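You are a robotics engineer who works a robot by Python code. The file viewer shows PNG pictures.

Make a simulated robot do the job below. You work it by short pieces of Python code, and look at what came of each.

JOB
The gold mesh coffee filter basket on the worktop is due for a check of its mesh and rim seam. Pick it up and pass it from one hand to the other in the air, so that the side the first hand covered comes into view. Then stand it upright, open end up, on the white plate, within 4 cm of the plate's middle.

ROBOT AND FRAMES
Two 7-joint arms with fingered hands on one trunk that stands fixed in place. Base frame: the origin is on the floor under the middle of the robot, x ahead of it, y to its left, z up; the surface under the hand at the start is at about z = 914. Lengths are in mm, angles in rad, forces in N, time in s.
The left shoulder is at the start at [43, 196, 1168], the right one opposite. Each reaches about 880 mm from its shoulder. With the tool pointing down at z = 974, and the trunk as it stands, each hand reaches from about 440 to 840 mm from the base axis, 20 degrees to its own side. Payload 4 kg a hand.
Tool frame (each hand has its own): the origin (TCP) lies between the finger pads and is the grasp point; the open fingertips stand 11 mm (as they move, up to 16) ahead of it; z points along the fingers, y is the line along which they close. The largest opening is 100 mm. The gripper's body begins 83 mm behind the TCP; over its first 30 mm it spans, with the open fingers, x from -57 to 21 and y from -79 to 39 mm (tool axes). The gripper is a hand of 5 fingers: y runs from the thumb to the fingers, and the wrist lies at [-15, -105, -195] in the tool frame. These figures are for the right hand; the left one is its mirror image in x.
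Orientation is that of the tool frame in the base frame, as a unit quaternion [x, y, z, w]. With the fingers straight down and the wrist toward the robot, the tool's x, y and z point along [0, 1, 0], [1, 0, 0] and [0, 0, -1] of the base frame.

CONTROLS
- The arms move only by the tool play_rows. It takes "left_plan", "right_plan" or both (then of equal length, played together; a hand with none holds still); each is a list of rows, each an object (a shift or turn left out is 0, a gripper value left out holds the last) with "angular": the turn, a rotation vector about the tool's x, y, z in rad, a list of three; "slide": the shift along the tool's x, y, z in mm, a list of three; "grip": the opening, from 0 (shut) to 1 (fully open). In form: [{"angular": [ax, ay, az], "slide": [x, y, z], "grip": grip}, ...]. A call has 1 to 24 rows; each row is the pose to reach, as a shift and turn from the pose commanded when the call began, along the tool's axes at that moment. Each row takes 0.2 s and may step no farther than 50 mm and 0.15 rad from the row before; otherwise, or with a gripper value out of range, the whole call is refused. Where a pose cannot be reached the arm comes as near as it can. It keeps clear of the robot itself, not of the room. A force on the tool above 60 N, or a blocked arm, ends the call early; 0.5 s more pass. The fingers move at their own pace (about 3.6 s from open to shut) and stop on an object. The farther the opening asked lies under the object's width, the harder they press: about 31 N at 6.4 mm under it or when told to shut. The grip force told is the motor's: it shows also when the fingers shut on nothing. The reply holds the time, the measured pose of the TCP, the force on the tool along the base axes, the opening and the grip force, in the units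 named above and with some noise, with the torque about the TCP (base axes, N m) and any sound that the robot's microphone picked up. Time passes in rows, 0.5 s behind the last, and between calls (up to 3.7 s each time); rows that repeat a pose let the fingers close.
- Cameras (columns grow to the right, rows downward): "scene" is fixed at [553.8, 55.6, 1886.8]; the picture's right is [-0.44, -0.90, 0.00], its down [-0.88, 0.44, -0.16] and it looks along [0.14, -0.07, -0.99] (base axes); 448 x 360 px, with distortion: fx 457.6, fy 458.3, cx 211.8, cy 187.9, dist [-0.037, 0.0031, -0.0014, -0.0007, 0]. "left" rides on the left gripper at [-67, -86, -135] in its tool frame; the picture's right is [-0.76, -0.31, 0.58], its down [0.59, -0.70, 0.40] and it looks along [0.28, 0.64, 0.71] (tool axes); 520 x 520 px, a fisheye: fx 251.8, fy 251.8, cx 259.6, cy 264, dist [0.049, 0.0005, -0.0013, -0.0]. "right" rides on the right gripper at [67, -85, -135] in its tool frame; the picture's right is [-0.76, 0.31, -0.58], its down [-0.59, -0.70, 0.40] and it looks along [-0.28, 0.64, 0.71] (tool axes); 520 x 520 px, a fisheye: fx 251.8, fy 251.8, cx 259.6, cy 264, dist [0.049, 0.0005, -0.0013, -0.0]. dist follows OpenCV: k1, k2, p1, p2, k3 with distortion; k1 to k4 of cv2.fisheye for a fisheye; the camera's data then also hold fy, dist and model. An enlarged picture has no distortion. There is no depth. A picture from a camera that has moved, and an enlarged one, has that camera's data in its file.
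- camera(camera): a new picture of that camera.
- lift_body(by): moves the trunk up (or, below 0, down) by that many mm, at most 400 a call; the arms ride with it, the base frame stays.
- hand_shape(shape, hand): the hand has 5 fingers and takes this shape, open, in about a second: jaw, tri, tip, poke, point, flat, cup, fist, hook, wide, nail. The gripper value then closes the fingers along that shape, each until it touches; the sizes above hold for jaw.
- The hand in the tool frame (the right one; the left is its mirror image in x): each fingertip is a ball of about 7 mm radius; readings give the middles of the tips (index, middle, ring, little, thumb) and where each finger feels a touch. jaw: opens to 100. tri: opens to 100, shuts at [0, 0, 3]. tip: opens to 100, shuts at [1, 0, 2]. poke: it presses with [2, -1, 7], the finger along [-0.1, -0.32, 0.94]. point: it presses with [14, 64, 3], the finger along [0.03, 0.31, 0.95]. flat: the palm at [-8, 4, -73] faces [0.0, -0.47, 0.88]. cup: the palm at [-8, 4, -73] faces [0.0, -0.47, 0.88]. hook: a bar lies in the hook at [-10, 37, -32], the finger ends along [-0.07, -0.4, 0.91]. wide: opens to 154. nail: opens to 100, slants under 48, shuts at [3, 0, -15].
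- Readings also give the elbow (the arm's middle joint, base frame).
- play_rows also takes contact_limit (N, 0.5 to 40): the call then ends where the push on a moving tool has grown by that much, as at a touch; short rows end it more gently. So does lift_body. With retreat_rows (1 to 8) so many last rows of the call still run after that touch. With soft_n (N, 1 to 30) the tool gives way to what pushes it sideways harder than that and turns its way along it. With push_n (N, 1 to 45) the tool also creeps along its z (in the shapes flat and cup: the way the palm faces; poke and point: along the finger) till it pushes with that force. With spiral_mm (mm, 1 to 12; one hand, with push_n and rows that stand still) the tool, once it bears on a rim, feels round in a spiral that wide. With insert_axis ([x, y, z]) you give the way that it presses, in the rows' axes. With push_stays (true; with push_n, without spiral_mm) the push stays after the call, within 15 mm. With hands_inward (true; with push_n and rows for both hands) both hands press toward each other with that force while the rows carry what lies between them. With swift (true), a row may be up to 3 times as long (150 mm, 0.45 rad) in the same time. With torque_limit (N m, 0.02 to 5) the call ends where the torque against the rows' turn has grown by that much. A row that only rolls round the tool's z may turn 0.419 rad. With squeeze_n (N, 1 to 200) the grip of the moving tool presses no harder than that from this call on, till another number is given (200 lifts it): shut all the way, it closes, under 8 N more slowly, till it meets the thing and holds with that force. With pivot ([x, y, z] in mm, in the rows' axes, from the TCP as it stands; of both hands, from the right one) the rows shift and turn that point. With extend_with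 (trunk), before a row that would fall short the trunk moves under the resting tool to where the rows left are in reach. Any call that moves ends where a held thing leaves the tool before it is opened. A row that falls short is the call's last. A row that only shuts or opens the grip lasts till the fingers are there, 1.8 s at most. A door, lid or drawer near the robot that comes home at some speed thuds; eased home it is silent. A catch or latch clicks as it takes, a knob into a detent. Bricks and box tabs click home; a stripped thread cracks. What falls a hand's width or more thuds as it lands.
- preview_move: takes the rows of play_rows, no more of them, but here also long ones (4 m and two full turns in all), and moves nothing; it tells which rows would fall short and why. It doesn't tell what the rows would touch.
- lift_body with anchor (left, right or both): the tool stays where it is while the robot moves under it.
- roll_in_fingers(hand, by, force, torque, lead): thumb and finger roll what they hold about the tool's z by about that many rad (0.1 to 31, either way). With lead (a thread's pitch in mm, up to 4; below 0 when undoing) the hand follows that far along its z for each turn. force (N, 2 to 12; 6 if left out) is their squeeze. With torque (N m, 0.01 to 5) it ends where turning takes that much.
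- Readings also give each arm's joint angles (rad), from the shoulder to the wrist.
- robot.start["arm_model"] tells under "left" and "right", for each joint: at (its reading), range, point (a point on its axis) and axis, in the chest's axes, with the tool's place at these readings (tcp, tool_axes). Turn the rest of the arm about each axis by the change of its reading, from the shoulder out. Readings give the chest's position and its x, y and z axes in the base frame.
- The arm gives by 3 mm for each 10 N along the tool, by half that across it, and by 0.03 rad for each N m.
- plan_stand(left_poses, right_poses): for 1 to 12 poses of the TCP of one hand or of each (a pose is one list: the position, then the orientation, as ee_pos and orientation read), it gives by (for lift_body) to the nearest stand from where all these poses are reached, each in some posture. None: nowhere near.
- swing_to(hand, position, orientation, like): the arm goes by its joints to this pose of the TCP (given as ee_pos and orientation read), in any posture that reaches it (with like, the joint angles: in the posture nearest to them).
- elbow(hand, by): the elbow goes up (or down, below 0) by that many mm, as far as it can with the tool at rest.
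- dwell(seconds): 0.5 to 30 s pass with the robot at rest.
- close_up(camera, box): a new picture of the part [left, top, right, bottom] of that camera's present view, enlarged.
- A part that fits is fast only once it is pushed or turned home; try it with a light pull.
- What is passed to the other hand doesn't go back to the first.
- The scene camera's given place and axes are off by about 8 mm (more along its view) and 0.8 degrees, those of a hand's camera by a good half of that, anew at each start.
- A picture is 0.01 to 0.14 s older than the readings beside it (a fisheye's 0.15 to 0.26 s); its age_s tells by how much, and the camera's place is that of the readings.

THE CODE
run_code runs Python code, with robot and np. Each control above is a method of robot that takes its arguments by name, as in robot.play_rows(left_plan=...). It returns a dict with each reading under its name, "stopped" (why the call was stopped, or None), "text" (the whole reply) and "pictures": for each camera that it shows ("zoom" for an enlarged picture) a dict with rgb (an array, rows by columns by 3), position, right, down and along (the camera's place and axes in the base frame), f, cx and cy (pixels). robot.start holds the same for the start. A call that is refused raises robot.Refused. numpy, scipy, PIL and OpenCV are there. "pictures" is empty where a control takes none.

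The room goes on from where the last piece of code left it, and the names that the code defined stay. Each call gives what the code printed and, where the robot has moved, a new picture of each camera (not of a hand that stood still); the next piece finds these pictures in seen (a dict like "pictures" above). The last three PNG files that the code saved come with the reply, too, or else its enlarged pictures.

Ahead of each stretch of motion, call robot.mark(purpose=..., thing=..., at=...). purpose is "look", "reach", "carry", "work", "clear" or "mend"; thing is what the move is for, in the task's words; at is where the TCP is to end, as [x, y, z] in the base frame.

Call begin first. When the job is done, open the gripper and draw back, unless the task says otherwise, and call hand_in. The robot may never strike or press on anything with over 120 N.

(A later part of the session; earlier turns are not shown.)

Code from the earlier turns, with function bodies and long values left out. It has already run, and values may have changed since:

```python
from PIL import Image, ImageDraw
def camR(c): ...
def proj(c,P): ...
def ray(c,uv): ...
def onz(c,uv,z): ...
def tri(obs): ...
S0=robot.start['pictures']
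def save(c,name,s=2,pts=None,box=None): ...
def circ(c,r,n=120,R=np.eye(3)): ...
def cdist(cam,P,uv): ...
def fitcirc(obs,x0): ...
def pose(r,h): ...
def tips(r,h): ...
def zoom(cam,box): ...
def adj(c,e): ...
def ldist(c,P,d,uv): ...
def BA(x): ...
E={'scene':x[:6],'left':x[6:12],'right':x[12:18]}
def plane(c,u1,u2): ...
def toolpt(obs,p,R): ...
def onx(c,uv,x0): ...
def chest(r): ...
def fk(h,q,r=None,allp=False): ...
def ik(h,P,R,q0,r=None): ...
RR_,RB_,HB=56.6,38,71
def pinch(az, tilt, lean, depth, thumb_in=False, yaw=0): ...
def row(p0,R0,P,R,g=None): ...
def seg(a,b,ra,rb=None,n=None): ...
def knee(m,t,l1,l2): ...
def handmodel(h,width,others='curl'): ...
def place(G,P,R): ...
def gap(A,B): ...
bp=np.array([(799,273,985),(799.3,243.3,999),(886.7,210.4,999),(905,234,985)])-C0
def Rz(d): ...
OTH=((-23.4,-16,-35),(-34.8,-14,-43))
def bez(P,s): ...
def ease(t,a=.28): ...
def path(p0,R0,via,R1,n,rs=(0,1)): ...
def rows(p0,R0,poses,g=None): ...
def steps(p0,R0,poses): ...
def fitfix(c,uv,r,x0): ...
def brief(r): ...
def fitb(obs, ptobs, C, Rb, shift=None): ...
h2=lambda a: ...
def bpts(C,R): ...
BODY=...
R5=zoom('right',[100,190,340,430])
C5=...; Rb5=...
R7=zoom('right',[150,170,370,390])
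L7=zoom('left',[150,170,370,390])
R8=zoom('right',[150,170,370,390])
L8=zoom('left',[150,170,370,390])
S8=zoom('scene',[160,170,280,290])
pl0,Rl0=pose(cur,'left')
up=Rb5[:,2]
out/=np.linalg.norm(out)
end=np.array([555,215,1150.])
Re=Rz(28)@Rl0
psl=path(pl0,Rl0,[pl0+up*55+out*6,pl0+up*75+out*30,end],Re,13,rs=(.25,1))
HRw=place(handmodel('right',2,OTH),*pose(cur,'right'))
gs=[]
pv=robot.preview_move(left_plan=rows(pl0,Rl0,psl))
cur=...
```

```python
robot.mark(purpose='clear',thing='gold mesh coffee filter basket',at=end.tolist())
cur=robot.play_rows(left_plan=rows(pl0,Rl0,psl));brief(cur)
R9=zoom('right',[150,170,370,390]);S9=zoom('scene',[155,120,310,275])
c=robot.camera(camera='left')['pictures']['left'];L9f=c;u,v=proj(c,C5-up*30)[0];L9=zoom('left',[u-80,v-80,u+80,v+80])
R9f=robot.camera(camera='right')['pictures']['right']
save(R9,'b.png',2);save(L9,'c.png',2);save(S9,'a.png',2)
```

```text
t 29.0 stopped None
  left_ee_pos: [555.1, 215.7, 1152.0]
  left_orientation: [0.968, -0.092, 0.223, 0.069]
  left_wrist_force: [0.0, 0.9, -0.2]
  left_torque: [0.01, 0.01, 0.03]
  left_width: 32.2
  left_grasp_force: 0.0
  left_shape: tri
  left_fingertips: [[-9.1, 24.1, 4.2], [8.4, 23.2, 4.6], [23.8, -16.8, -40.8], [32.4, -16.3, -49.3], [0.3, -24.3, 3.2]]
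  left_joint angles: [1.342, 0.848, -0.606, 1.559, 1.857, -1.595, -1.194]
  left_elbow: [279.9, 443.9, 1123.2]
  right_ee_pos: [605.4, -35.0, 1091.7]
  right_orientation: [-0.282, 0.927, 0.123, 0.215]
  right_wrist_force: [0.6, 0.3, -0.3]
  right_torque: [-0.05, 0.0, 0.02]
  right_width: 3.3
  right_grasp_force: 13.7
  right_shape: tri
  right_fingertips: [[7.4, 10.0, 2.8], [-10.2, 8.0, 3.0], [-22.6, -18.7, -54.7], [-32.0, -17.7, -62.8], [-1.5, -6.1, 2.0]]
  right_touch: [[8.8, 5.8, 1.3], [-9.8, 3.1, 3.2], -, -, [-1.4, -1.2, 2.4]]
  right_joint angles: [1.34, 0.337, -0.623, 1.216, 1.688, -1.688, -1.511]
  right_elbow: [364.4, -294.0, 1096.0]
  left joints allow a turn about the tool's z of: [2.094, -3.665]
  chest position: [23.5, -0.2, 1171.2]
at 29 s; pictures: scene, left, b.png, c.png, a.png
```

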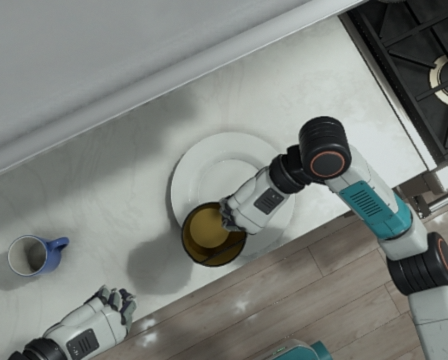

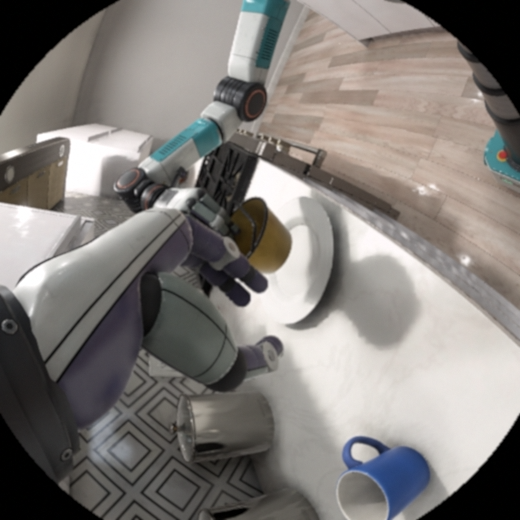

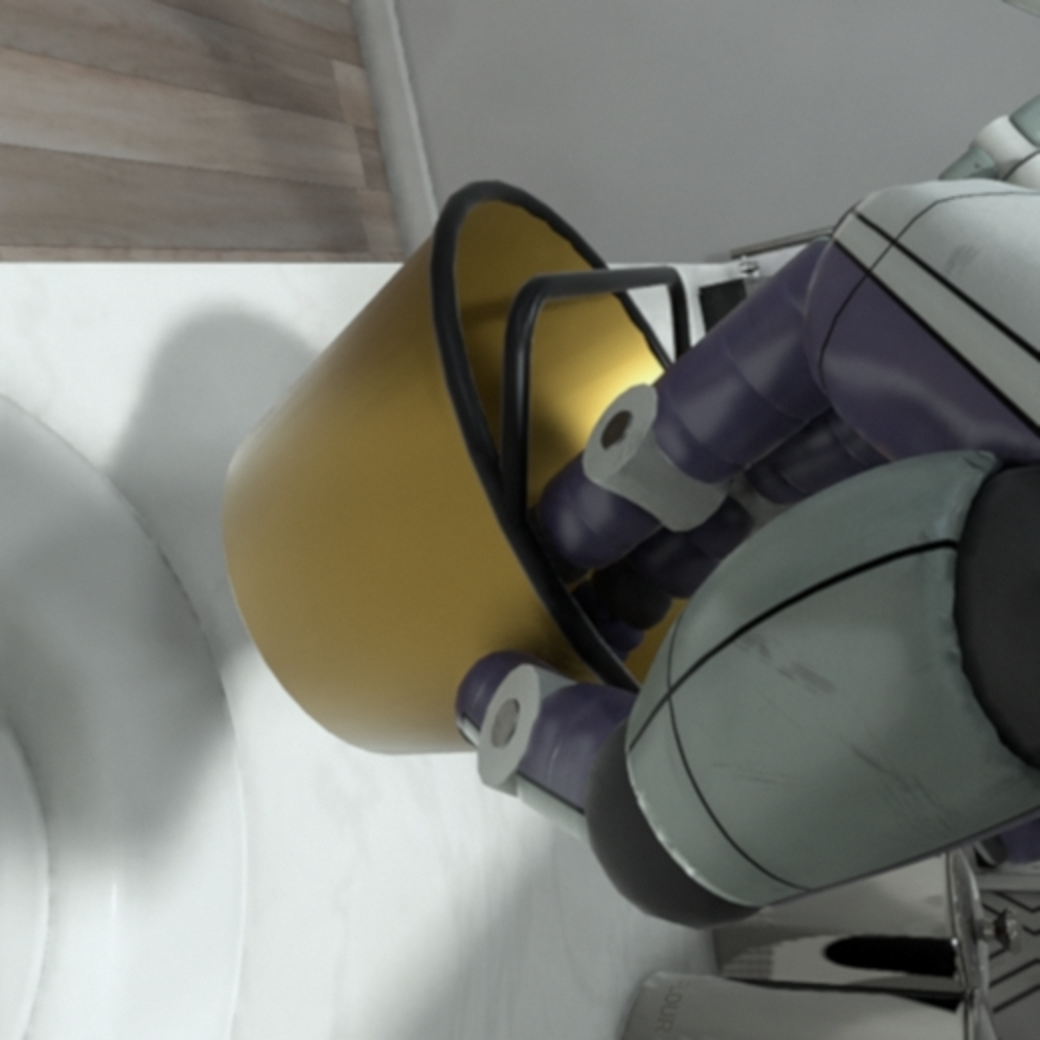

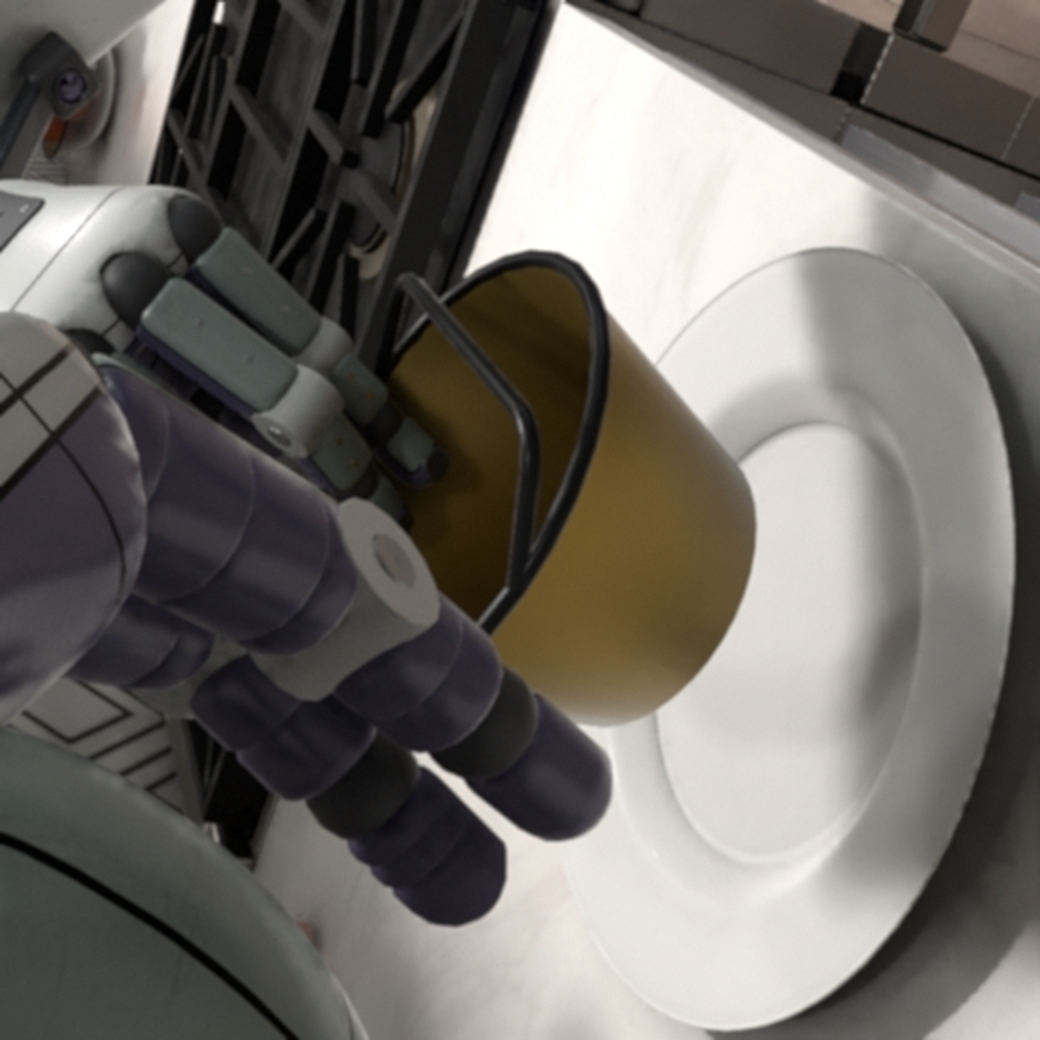

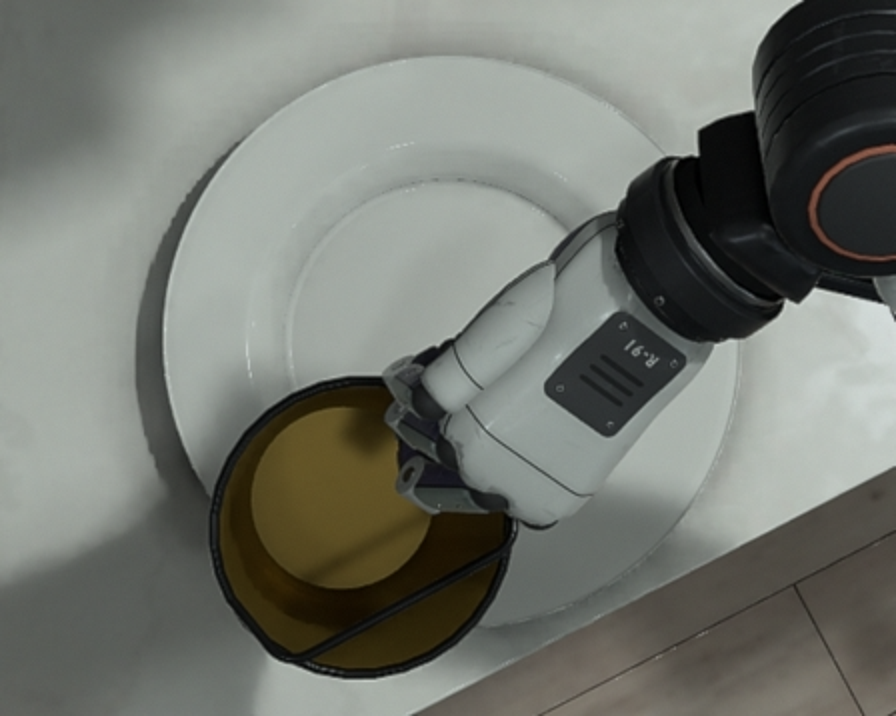

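```python
r9,l9,s9=adj(R9,E['right']*.7),adj(L9,E['left']*.7),adj(S9,E['scene'])
rr=h2([(660,358),(605,272),(550,215),(495,189),(458,210),(442,270),(452,360),(482,460),(540,575),(585,640),(625,682)])
rl=h2([(398,350),(470,282),(535,258),(580,280),(599,340),(595,420),(568,500),(490,620)])
rs=h2([(380,380),(320,386),(262,420),(226,470),(215,525),(230,595),(265,640),(360,674),(420,662),(475,620),(503,570)])
C9,Rb9=fitb([(r9,rr,1),(l9,rl,.3),(s9,rs,.2)],[(r9,bp[2],h2((535,290)),.3),(r9,bp[1],h2((672,275)),.3),(s9,np.array([0,0,-HB]),h2((342,498)),.3)],C5,Rb5)
p,R=pose(cur,'right');inR=(R.T@(C9-p),R.T@Rb9)
wl=h2([(745,455),(815,421),(880,450),(915,520),(922,600),(900,730),(850,820),(780,862),(710,840),(672,780)])
wr=h2([(0,508),(90,492),(200,520),(270,590),(302,700),(285,840),(230,960),(160,1030)])
wr0=h2([(140,570),(170,645),(255,684),(335,650),(366,575),(335,500),(250,461),(170,497)])
ws=h2([(287,340),(305,265),(360,205),(440,181),(520,197),(560,225)])
print('well',fitcirc([(l9,wl),(adj(R5,E['right']*.7),wr),(adj(S0['right'],E['right']),wr0),(s9,ws)],[646,-73,920,76]))
save(r9,'a.png',1.5,bpts(C9,Rb9));save(l9,'b.png',1.5,bpts(C9,Rb9)+[(circ([646,-73,920],76,50),'blue')])
pr0,Rr0=p,R
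for yw in (-100,-110,-120):
    Rt=Rz(yw)@inR[1].T;Pt=np.array([646,-72,920+HB])-Rt@inR[0]
    print(yw,Pt,Pt+Rt@[-15,-105,-195],ik('right',Pt,Rt,np.array(cur['right_joint angles'])))
```

```text
fit [ 578.719   14.043 1098.352] axis [-0.255  0.018  0.967] yaw -68.74896274082697 rms 0.42826781268888836
well (array([646.416, -72.418, 920.57 ,  78.614]), np.float64(2.9359054675843197))
-100 [ 640.452 -126.139  976.874] [ 603.258 -278.831 1133.644] (array([ 1.065,  0.511, -0.543,  1.271,  1.577, -1.402, -1.227]), np.float64(0.008564832032200717))
-110 [ 631.135 -124.353  976.874] [ 567.992 -268.267 1133.644] (array([ 0.968,  0.544, -0.494,  1.467,  1.436, -1.307, -0.993]), np.float64(0.014638472291434513))
-120 [ 622.27  -120.977  976.874] [ 535.096 -251.739 1133.644] (array([ 0.87 ,  0.522, -0.415,  1.633,  1.227, -1.285, -0.763]), np.float64(0.019435300785353736))
at 29 s; pictures: a.png, b.png
```

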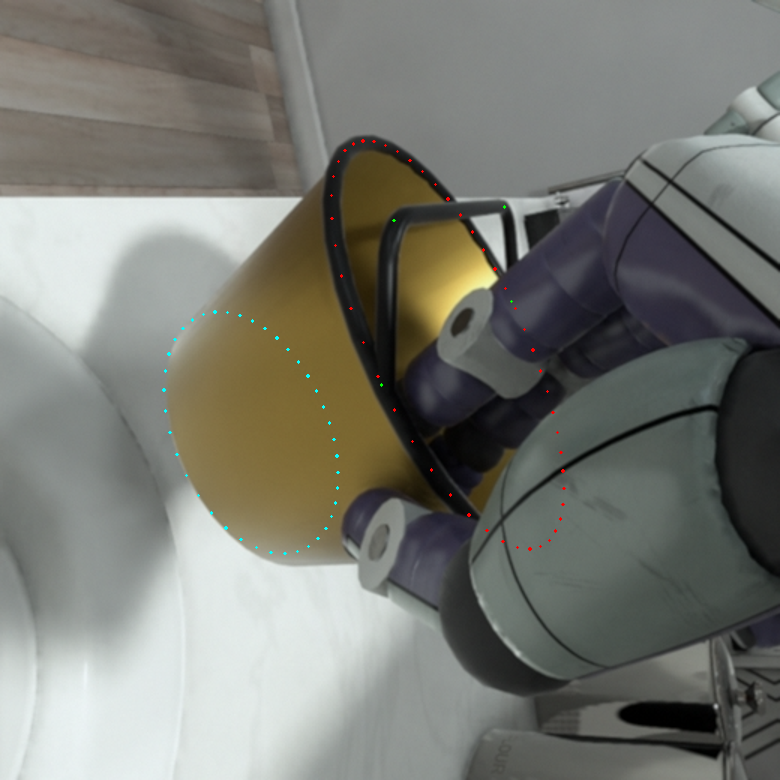

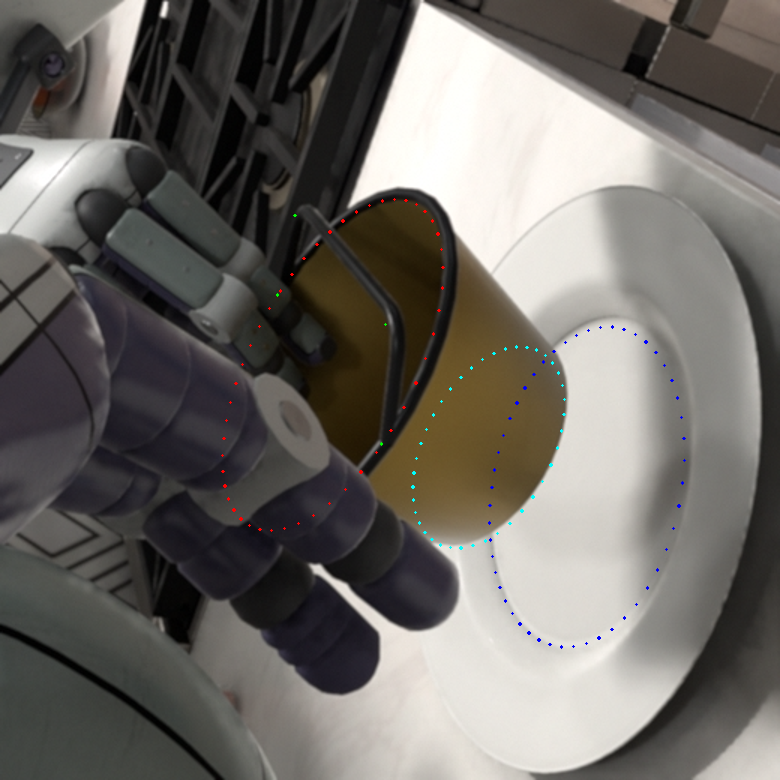

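```python
Rt=Rz(-95)@inR[1].T;Pt=np.array([646,-72.5,920.5+HB])-Rt@inR[0]
pre=Pt+[0,0,17]
psr=path(pr0,Rr0,[pre+[-3,8,65],pre],Rt,11,rs=(0,.9));print(steps(pr0,Rr0,psr))
print([round(circ(b+B@inR[0]-(B@inR[1])[:,2]*HB,RB_,30,B@inR[1])[:,2].min()) for b,B in psr])
pv=robot.preview_move(right_plan=rows(pr0,Rr0,psr+[(Pt,Rt)]));print(pv['text'])
if 'every row' in pv['text']:
    robot.mark(purpose='carry',thing='gold mesh coffee filter basket',at=Pt.tolist())
    cur=robot.play_rows(right_plan=rows(pr0,Rr0,psr));brief(cur);print(pre)
    p,R=pose(cur,'right');Cb,Rb=p+R@inR[0],R@inR[1]
    R10=zoom('right',[110,170,350,410]);S10=zoom('scene',[155,120,310,275])
    u,v=proj(L9f,Cb-[0,0,40])[0];L10=zoom('left',[u-60,v-60,u+60,v+60])
    r10,l10,s10=adj(R10,E['right']*.7),adj(L10,E['left']*.7),adj(S10,E['scene'])
    B=bpts(Cb,Rb)+[(circ([646,-72.5,920.5],78,50),'blue')]
    save(r10,'a.png',2,B);save(l10,'b.png',2,B);save(s10,'c.png',2,B)
```

```text
(np.float64(18.606793833255022), 0.07523756649105472)
[1019, 1017, 1013, 1007, 999, 989, 977, 962, 949, 940, 938]
every row is in reach
right fingertips at the last pose, as now bent (base frame): [[636.0, -117.0, 975.0], [653.0, -118.0, 979.0], [654.0, -160.0, 1030.0], [661.0, -160.0, 1040.0], [646.0, -132.0, 974.0]]
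t 31.4 stopped None
  left_ee_pos: [555.3, 216.0, 1152.0]
  left_orientation: [0.968, -0.093, 0.222, 0.069]
  left_wrist_force: [-0.6, -0.1, 0.2]
  left_torque: [0.0, 0.02, -0.04]
  left_width: 32.2
  left_grasp_force: 0.0
  left_shape: tri
  left_fingertips: [[-9.1, 24.1, 4.2], [8.4, 23.2, 4.6], [23.8, -16.8, -40.8], [32.4, -16.3, -49.3], [0.3, -24.3, 3.2]]
  left_joint angles: [1.346, 0.846, -0.606, 1.555, 1.857, -1.599, -1.194]
  left_elbow: [280.3, 440.0, 1122.1]
  right_ee_pos: [644.5, -127.5, 994.3]
  right_orientation: [-0.034, 0.981, 0.139, 0.131]
  right_wrist_force: [-0.5, -0.3, -1.1]
  right_torque: [-0.03, 0.02, 0.02]
  right_width: 3.5
  right_grasp_force: 14.2
  right_shape: tri
  right_fingertips: [[7.4, 10.0, 2.8], [-8.4, 6.5, 3.2], [-22.6, -18.7, -54.7], [-32.0, -17.7, -62.8], [-0.1, -5.9, 3.1]]
  right_touch: [[9.5, 4.9, 2.0], [-8.2, 2.5, 3.6], -, -, [0.0, -1.0, 1.8]]
  right_joint angles: [1.15, 0.492, -0.569, 1.169, 1.641, -1.485, -1.307]
  right_elbow: [326.5, -344.3, 1044.1]
  right joints allow a turn about the tool's z of: [4.014, -1.745]
  chest position: [24.9, 1.3, 1169.5]
[ 645.192 -126.917  994.374]
at 31 s; pictures: scene, right, a.png, b.png, c.png
```

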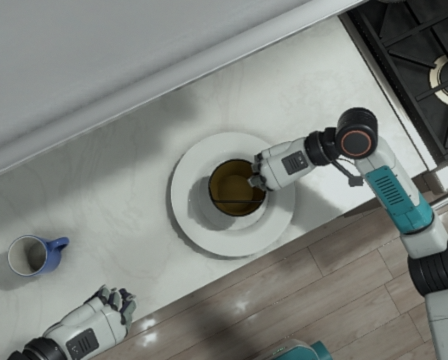

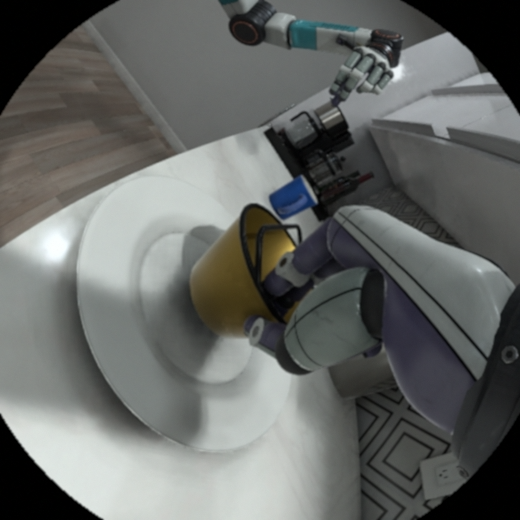

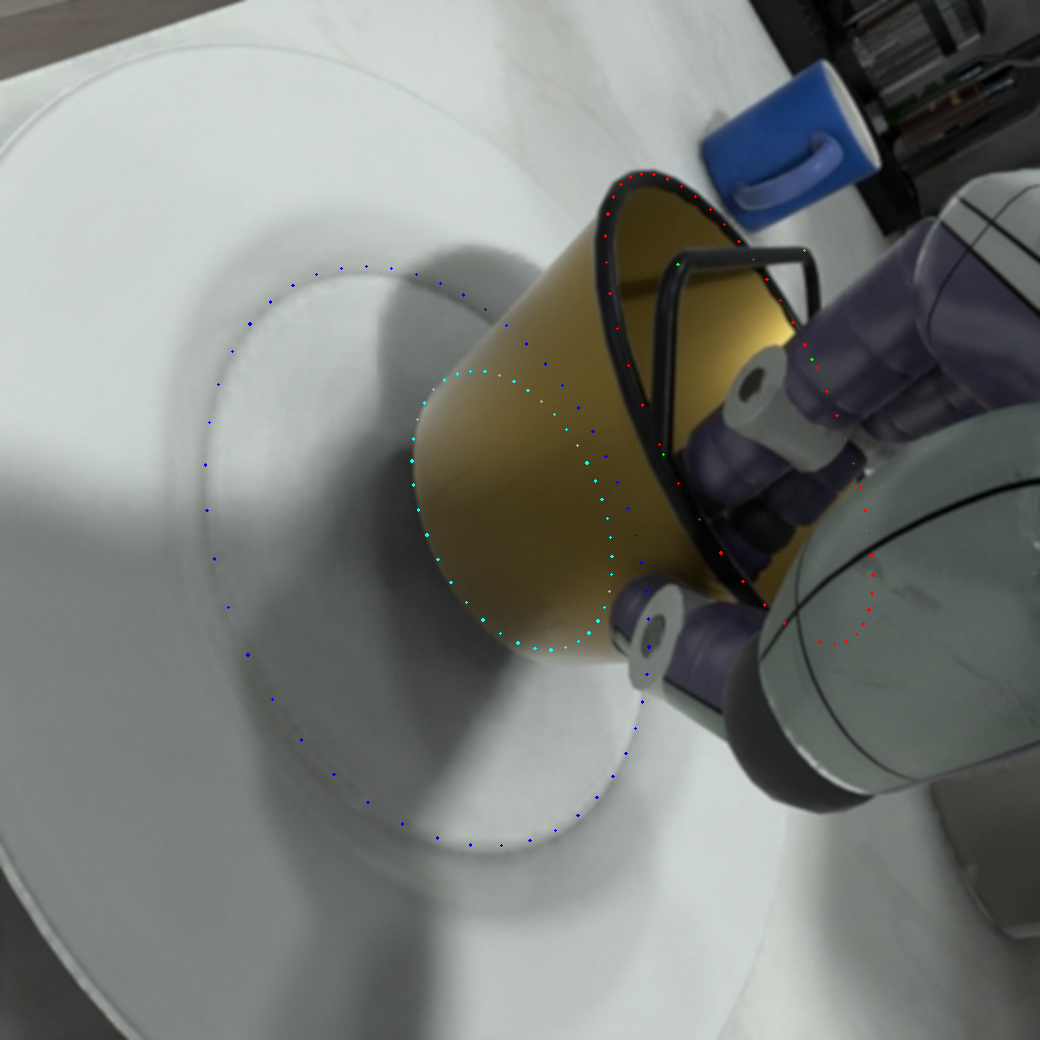

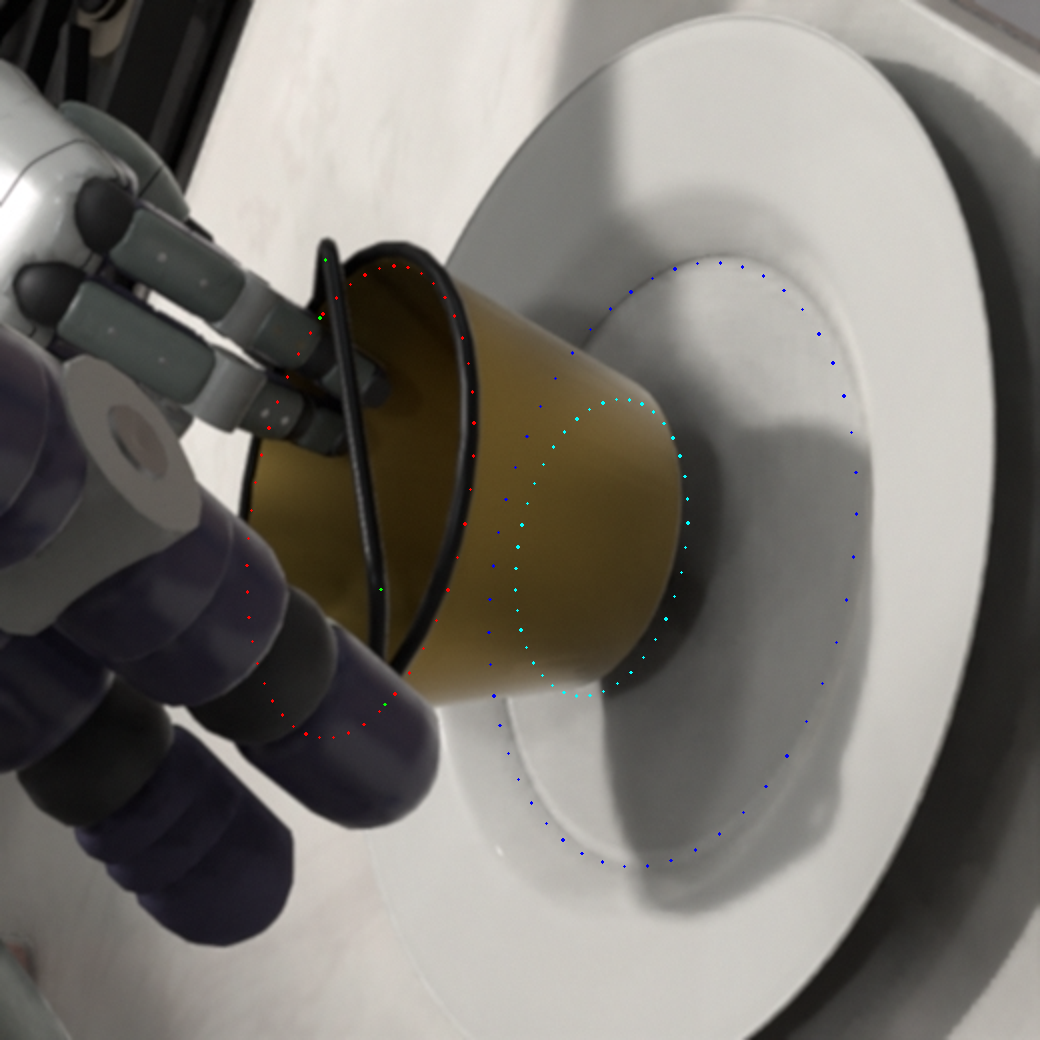

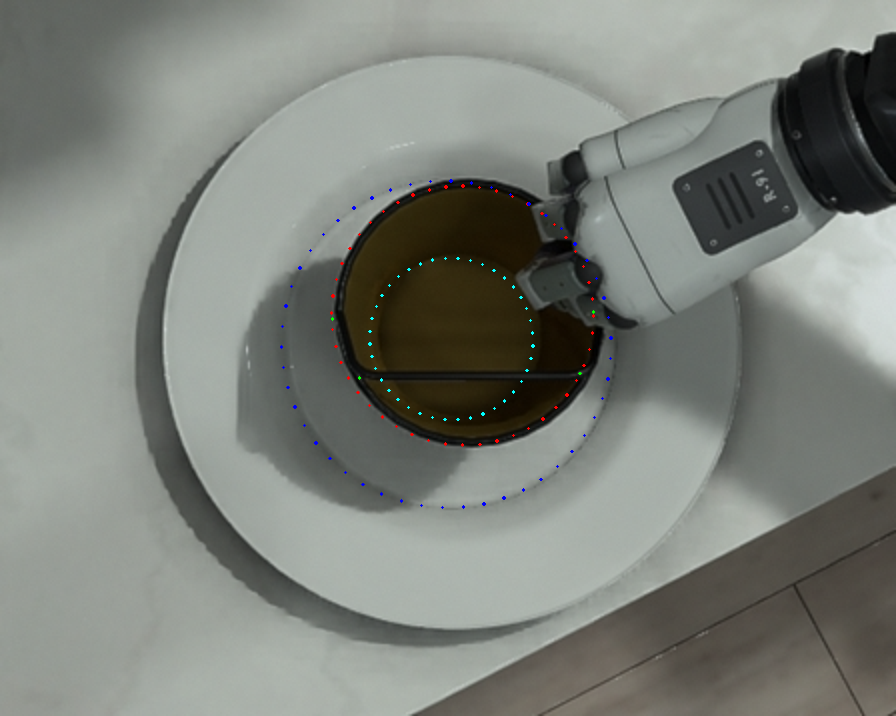

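```python
pr0,Rr0=pose(cur,'right')
psr=[(pr0+[0,min(d/5,2),-d],Rr0) for d in (4,8,11,13.5,15.5,17,18.5,20,21)]
robot.mark(purpose='carry',thing='gold mesh coffee filter basket',at=Pt.tolist())
cur=robot.play_rows(right_plan=rows(pr0,Rr0,psr),contact_limit=2);brief(cur)
R11=zoom('right',[110,170,350,410]);L11=zoom('left',[u-60,v-60,u+60,v+60])
p,R=pose(cur,'right');Cb,Rb=p+R@inR[0],R@inR[1];print(Cb)
save(adj(R11,E['right']*.7),'a.png',2,bpts(Cb,Rb));save(L11,'b.png',2)
```

```text
t 33.7 stopped stopped in row 9 (right hand): the force on the tool changed by as much as was asked; the commanded pose now lies on the row's line, as far along as the tool got
  left_ee_pos: [554.4, 215.2, 1150.8]
  left_orientation: [0.968, -0.092, 0.222, 0.068]
  left_wrist_force: [0.0, 0.1, 1.0]
  left_torque: [0.02, 0.01, 0.04]
  left_width: 32.2
  left_grasp_force: 0.0
  left_shape: tri
  left_fingertips: [[-9.1, 24.1, 4.2], [8.4, 23.2, 4.6], [23.8, -16.8, -40.8], [32.4, -16.3, -49.3], [0.3, -24.3, 3.2]]
  left_joint angles: [1.346, 0.848, -0.604, 1.553, 1.857, -1.6, -1.194]
  left_elbow: [282.0, 442.0, 1120.4]
  right_ee_pos: [642.7, -124.6, 977.1]
  right_orientation: [-0.035, 0.981, 0.139, 0.13]
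  right_wrist_force: [0.9, 0.7, 0.0]
  right_torque: [-0.03, -0.02, -0.03]
  right_width: 3.9
  right_grasp_force: 13.9
  right_shape: tri
  right_fingertips: [[7.4, 10.0, 2.8], [-8.4, 6.5, 3.2], [-22.6, -18.7, -54.7], [-32.0, -17.7, -62.8], [-0.1, -5.9, 3.1]]
  right_touch: [[8.8, 4.4, 2.2], [-8.7, 2.0, 2.9], -, -, [0.4, -0.7, 2.8]]
  right_joint angles: [1.124, 0.485, -0.571, 1.162, 1.632, -1.468, -1.333]
  right_elbow: [324.5, -341.3, 1031.7]
  right joints allow a turn about the tool's z of: [2.793, -1.745]
  chest position: [23.5, 0.9, 1169.9]
  stopped in row 9 (right hand): the force on the tool changed by as much as was asked; the commanded pose now lies on the row's line, as far along as the tool got
[643.422 -70.158 991.131]
at 34 s; pictures: scene, right, a.png, b.png
```

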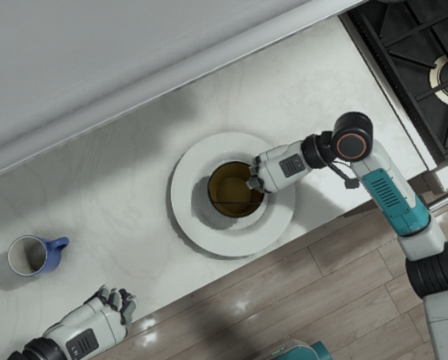

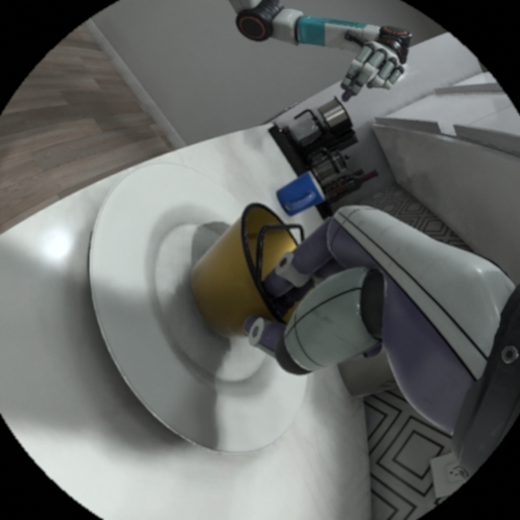

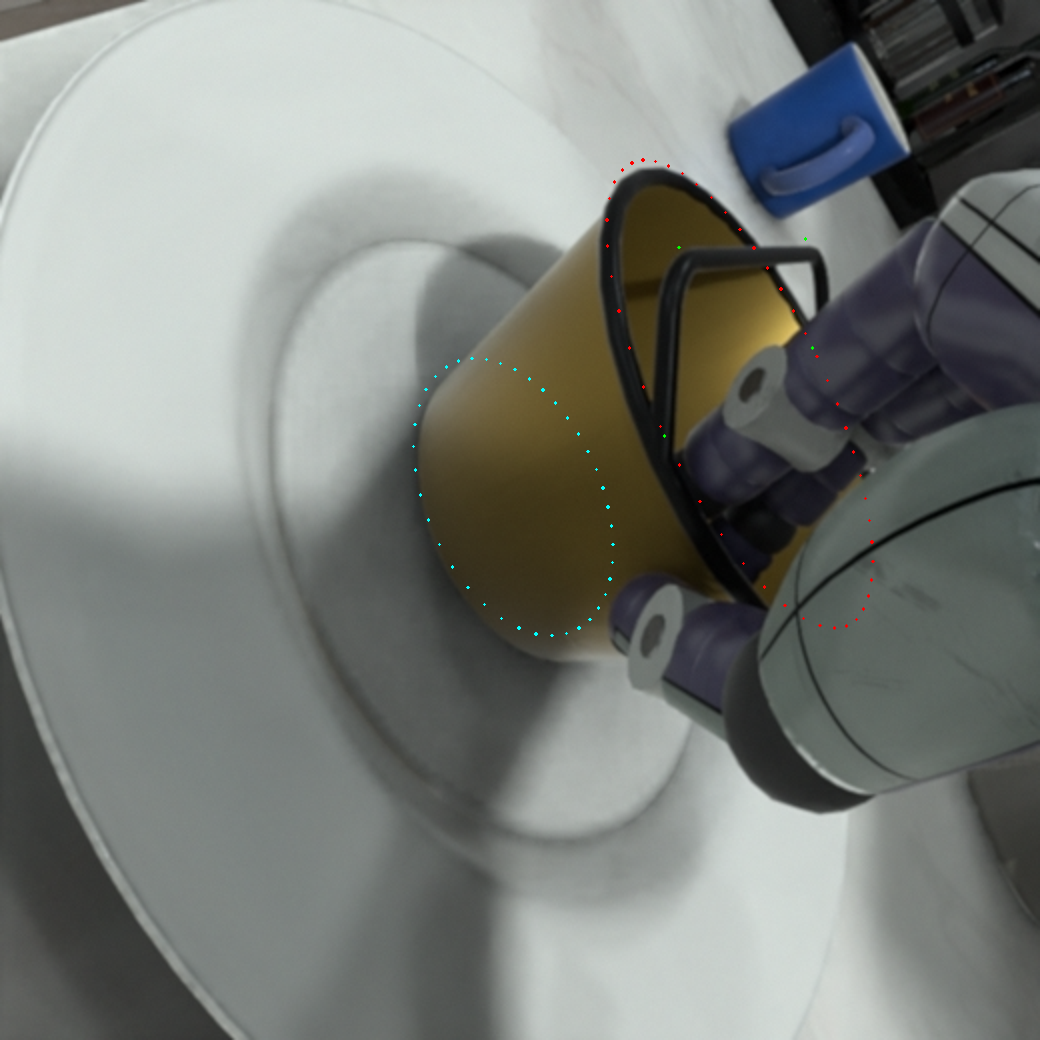

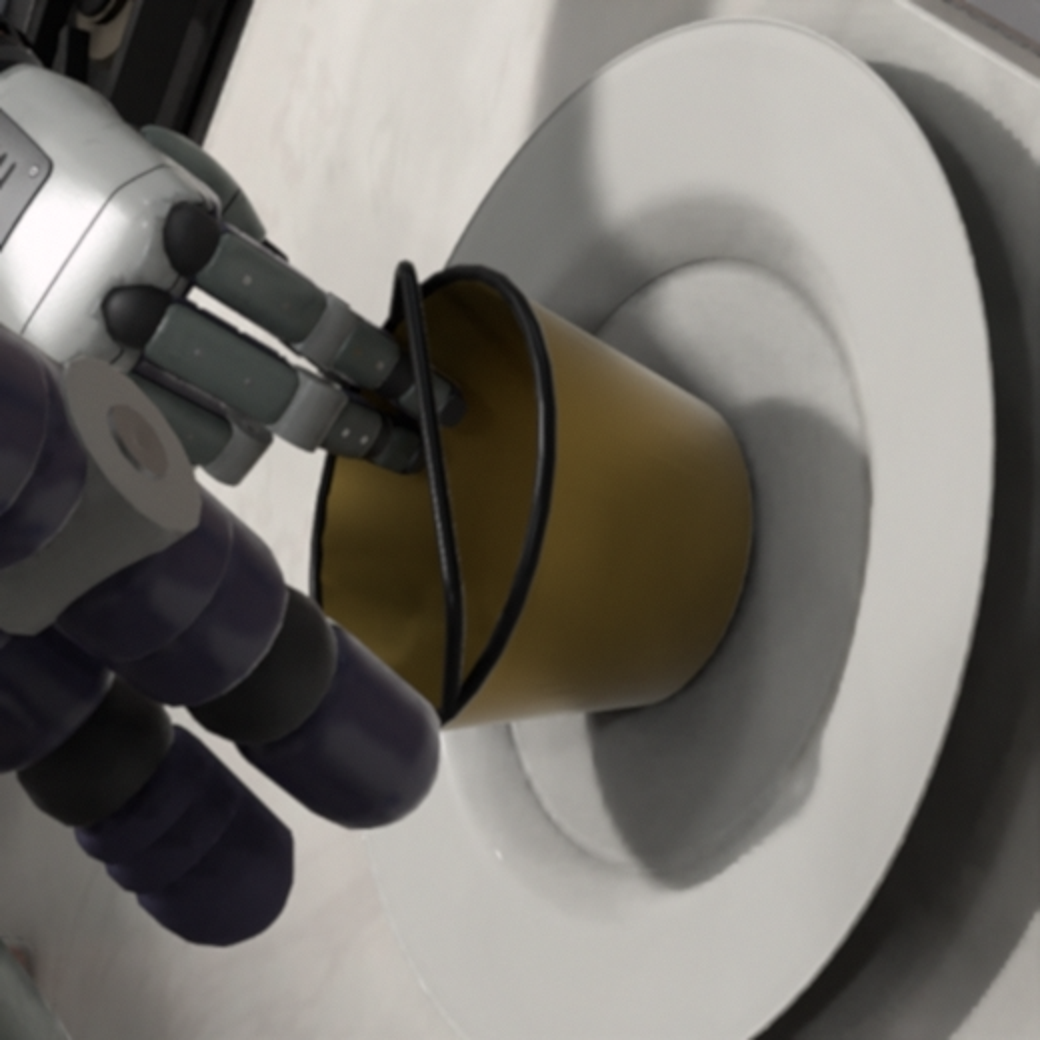

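```python
pr0,Rr0=pose(cur,'right');end=np.array([590,-255,1110.]);Re=Rz(-28)@Rr0
psr=path(pr0,Rr0,[pr0+[2,-6,58],pr0+[0,-28,85],end],Re,13,rs=(.25,1));print(steps(pr0,Rr0,psr))
gr=[.32]*6+[1]*7
gs=[gap(place(handmodel('right',32+max(0,i-5)*6,OTH),a,A),place(BODY,Cb,Rb))[0] for i,(a,A) in enumerate(psr)];print(gs)
plan=[row(pr0,Rr0,a,A,g) for (a,A),g in zip(psr,gr)]
pv=robot.preview_move(right_plan=plan);print(pv['text'])
if 'every row' in pv['text'] and min(gs)>3:
    robot.mark(purpose='clear',thing='gold mesh coffee filter basket',at=end.tolist())
    cur=robot.play_rows(right_plan=[{'grip':.32}]);print(cur['right_width'],cur['right_grasp_force'],cur.get('right_touch'))
    if cur['right_width']>26 and cur['right_grasp_force']<1:
        cur=robot.play_rows(right_plan=plan);brief(cur)
    S12=zoom('scene',[155,120,310,275]);L12=zoom('left',[u-60,v-60,u+60,v+60])
    save(S12,'a.png',2);save(L12,'b.png',1.5)
```

```text
(np.float64(22.10497343908942), 0.06961427215931804)
[11.2, 12.5, 14.9, 27.5, 43.8, 60.7, 77.7, 94.6, 111.6, 127.9, 139.5, 146.1, 147.6]
every row is in reach
right fingertips at the last pose, as now bent (base frame): [[588.0, -243.0, 1107.0], [601.0, -252.0, 1110.0], [584.0, -290.0, 1161.0], [590.0, -293.0, 1171.0], [589.0, -261.0, 1105.0]]
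31.8 0.0 None
t 38.7 stopped None
  left_ee_pos: [554.5, 214.5, 1151.6]
  left_orientation: [0.968, -0.092, 0.222, 0.069]
  left_wrist_force: [-0.7, 0.7, 0.7]
  left_torque: [-0.02, -0.02, -0.02]
  left_width: 32.2
  left_grasp_force: 0.1
  left_shape: tri
  left_fingertips: [[-9.1, 24.1, 4.2], [8.4, 23.2, 4.6], [23.8, -16.8, -40.8], [32.4, -16.3, -49.3], [0.3, -24.3, 3.2]]
  left_joint angles: [1.344, 0.846, -0.606, 1.555, 1.857, -1.599, -1.194]
  left_elbow: [278.9, 439.8, 1122.3]
  right_ee_pos: [590.2, -255.1, 1107.6]
  right_orientation: [0.202, 0.961, 0.103, 0.159]
  right_wrist_force: [-0.5, 0.9, 0.2]
  right_torque: [-0.04, 0.03, 0.01]
  right_width: 99.3
  right_grasp_force: 0.1
  right_shape: tri
  right_fingertips: [[8.9, 54.5, -0.6], [-7.6, 57.1, 3.7], [-23.0, -16.7, -41.1], [-32.9, -15.5, -48.5], [-1.3, -58.2, 3.7]]
  right_joint angles: [1.096, 0.86, -0.396, 1.613, 1.583, -1.417, -0.74]
  right_elbow: [255.5, -449.7, 1072.1]
  right joints allow a turn about the tool's z of: [3.316, -2.443]
  chest position: [23.4, 0.6, 1170.6]
at 39 s; pictures: scene, right, a.png, b.png
```

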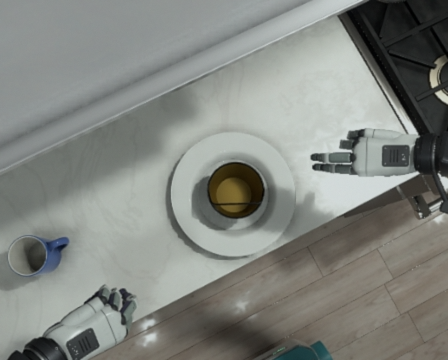

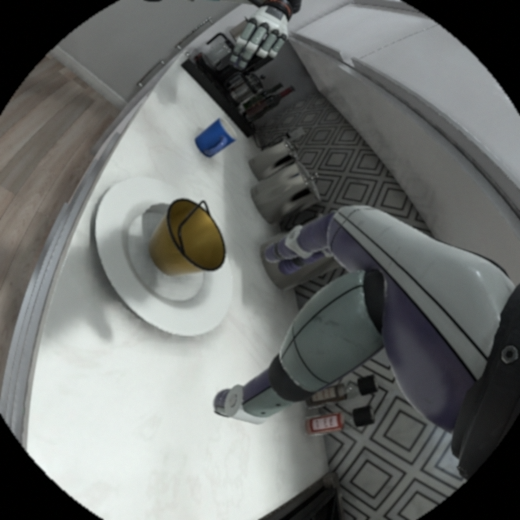

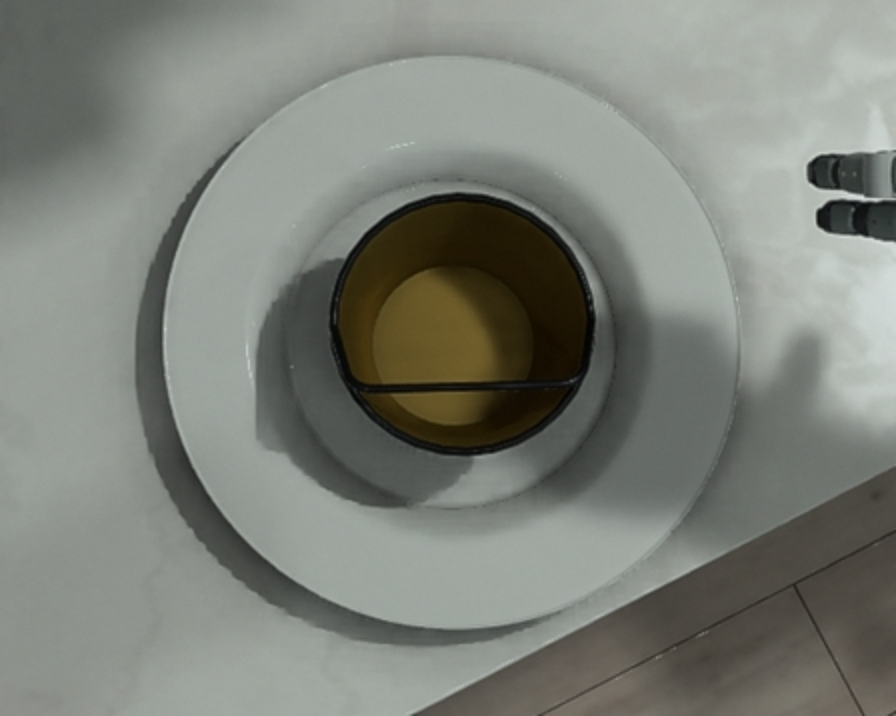

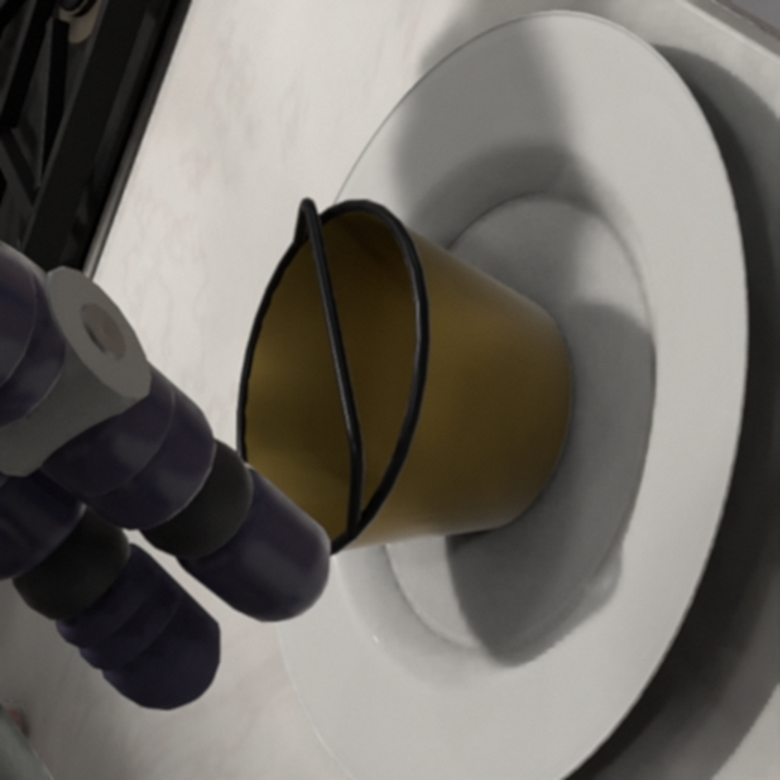

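```python
s12=adj(S12,E['scene'])
b=onz(s12,h2([(373,346),(534,346),(453,266),(453,425)]),922).mean(0);rm=onz(s12,h2([(334,324),(591,324),(462,196),(462,452)]),991.5).mean(0)
pc=onz(s12,h2([(164,340),(740,340),(452,55),(452,629)]),937).mean(0)
print(b,rm,pc,np.linalg.norm((b-pc)[:2]))
Image.fromarray(np.hstack([S0['scene']['rgb'],seen['scene']['rgb']]).astype(np.uint8)).resize((1344,540)).save('a.png')
```

```text
[642.926 -74.482 922.   ] [643.389 -73.508 991.5  ] [644.854 -73.837 937.   ] 2.033002471081799
at 39 s; pictures: a.png
```

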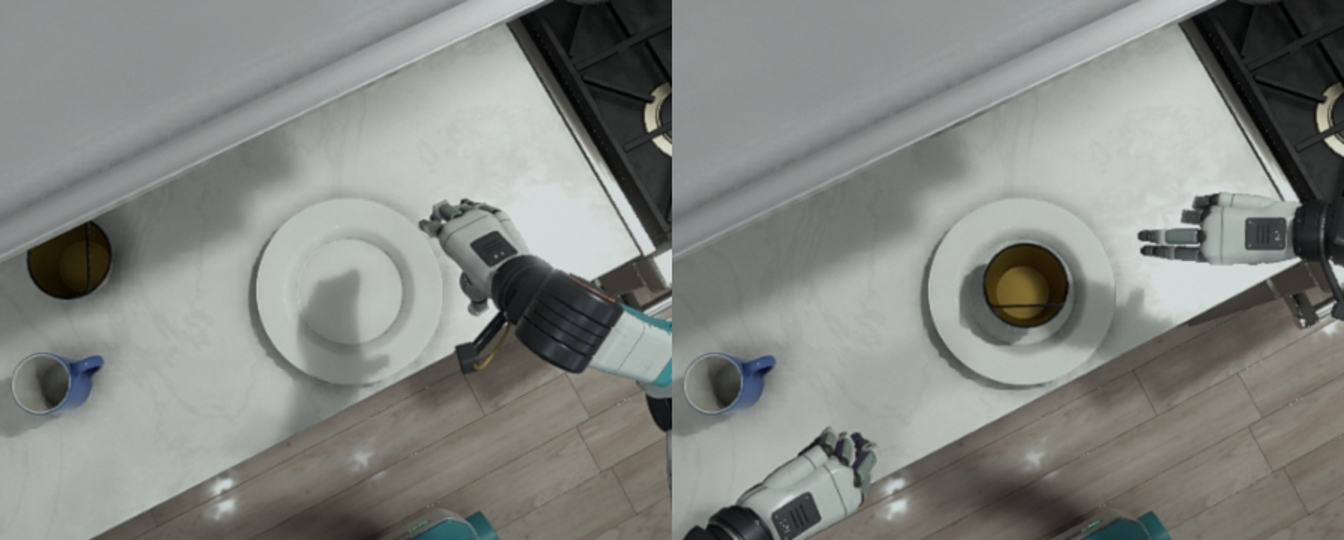

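Request:
hand_in()

```text
Handed in.
```

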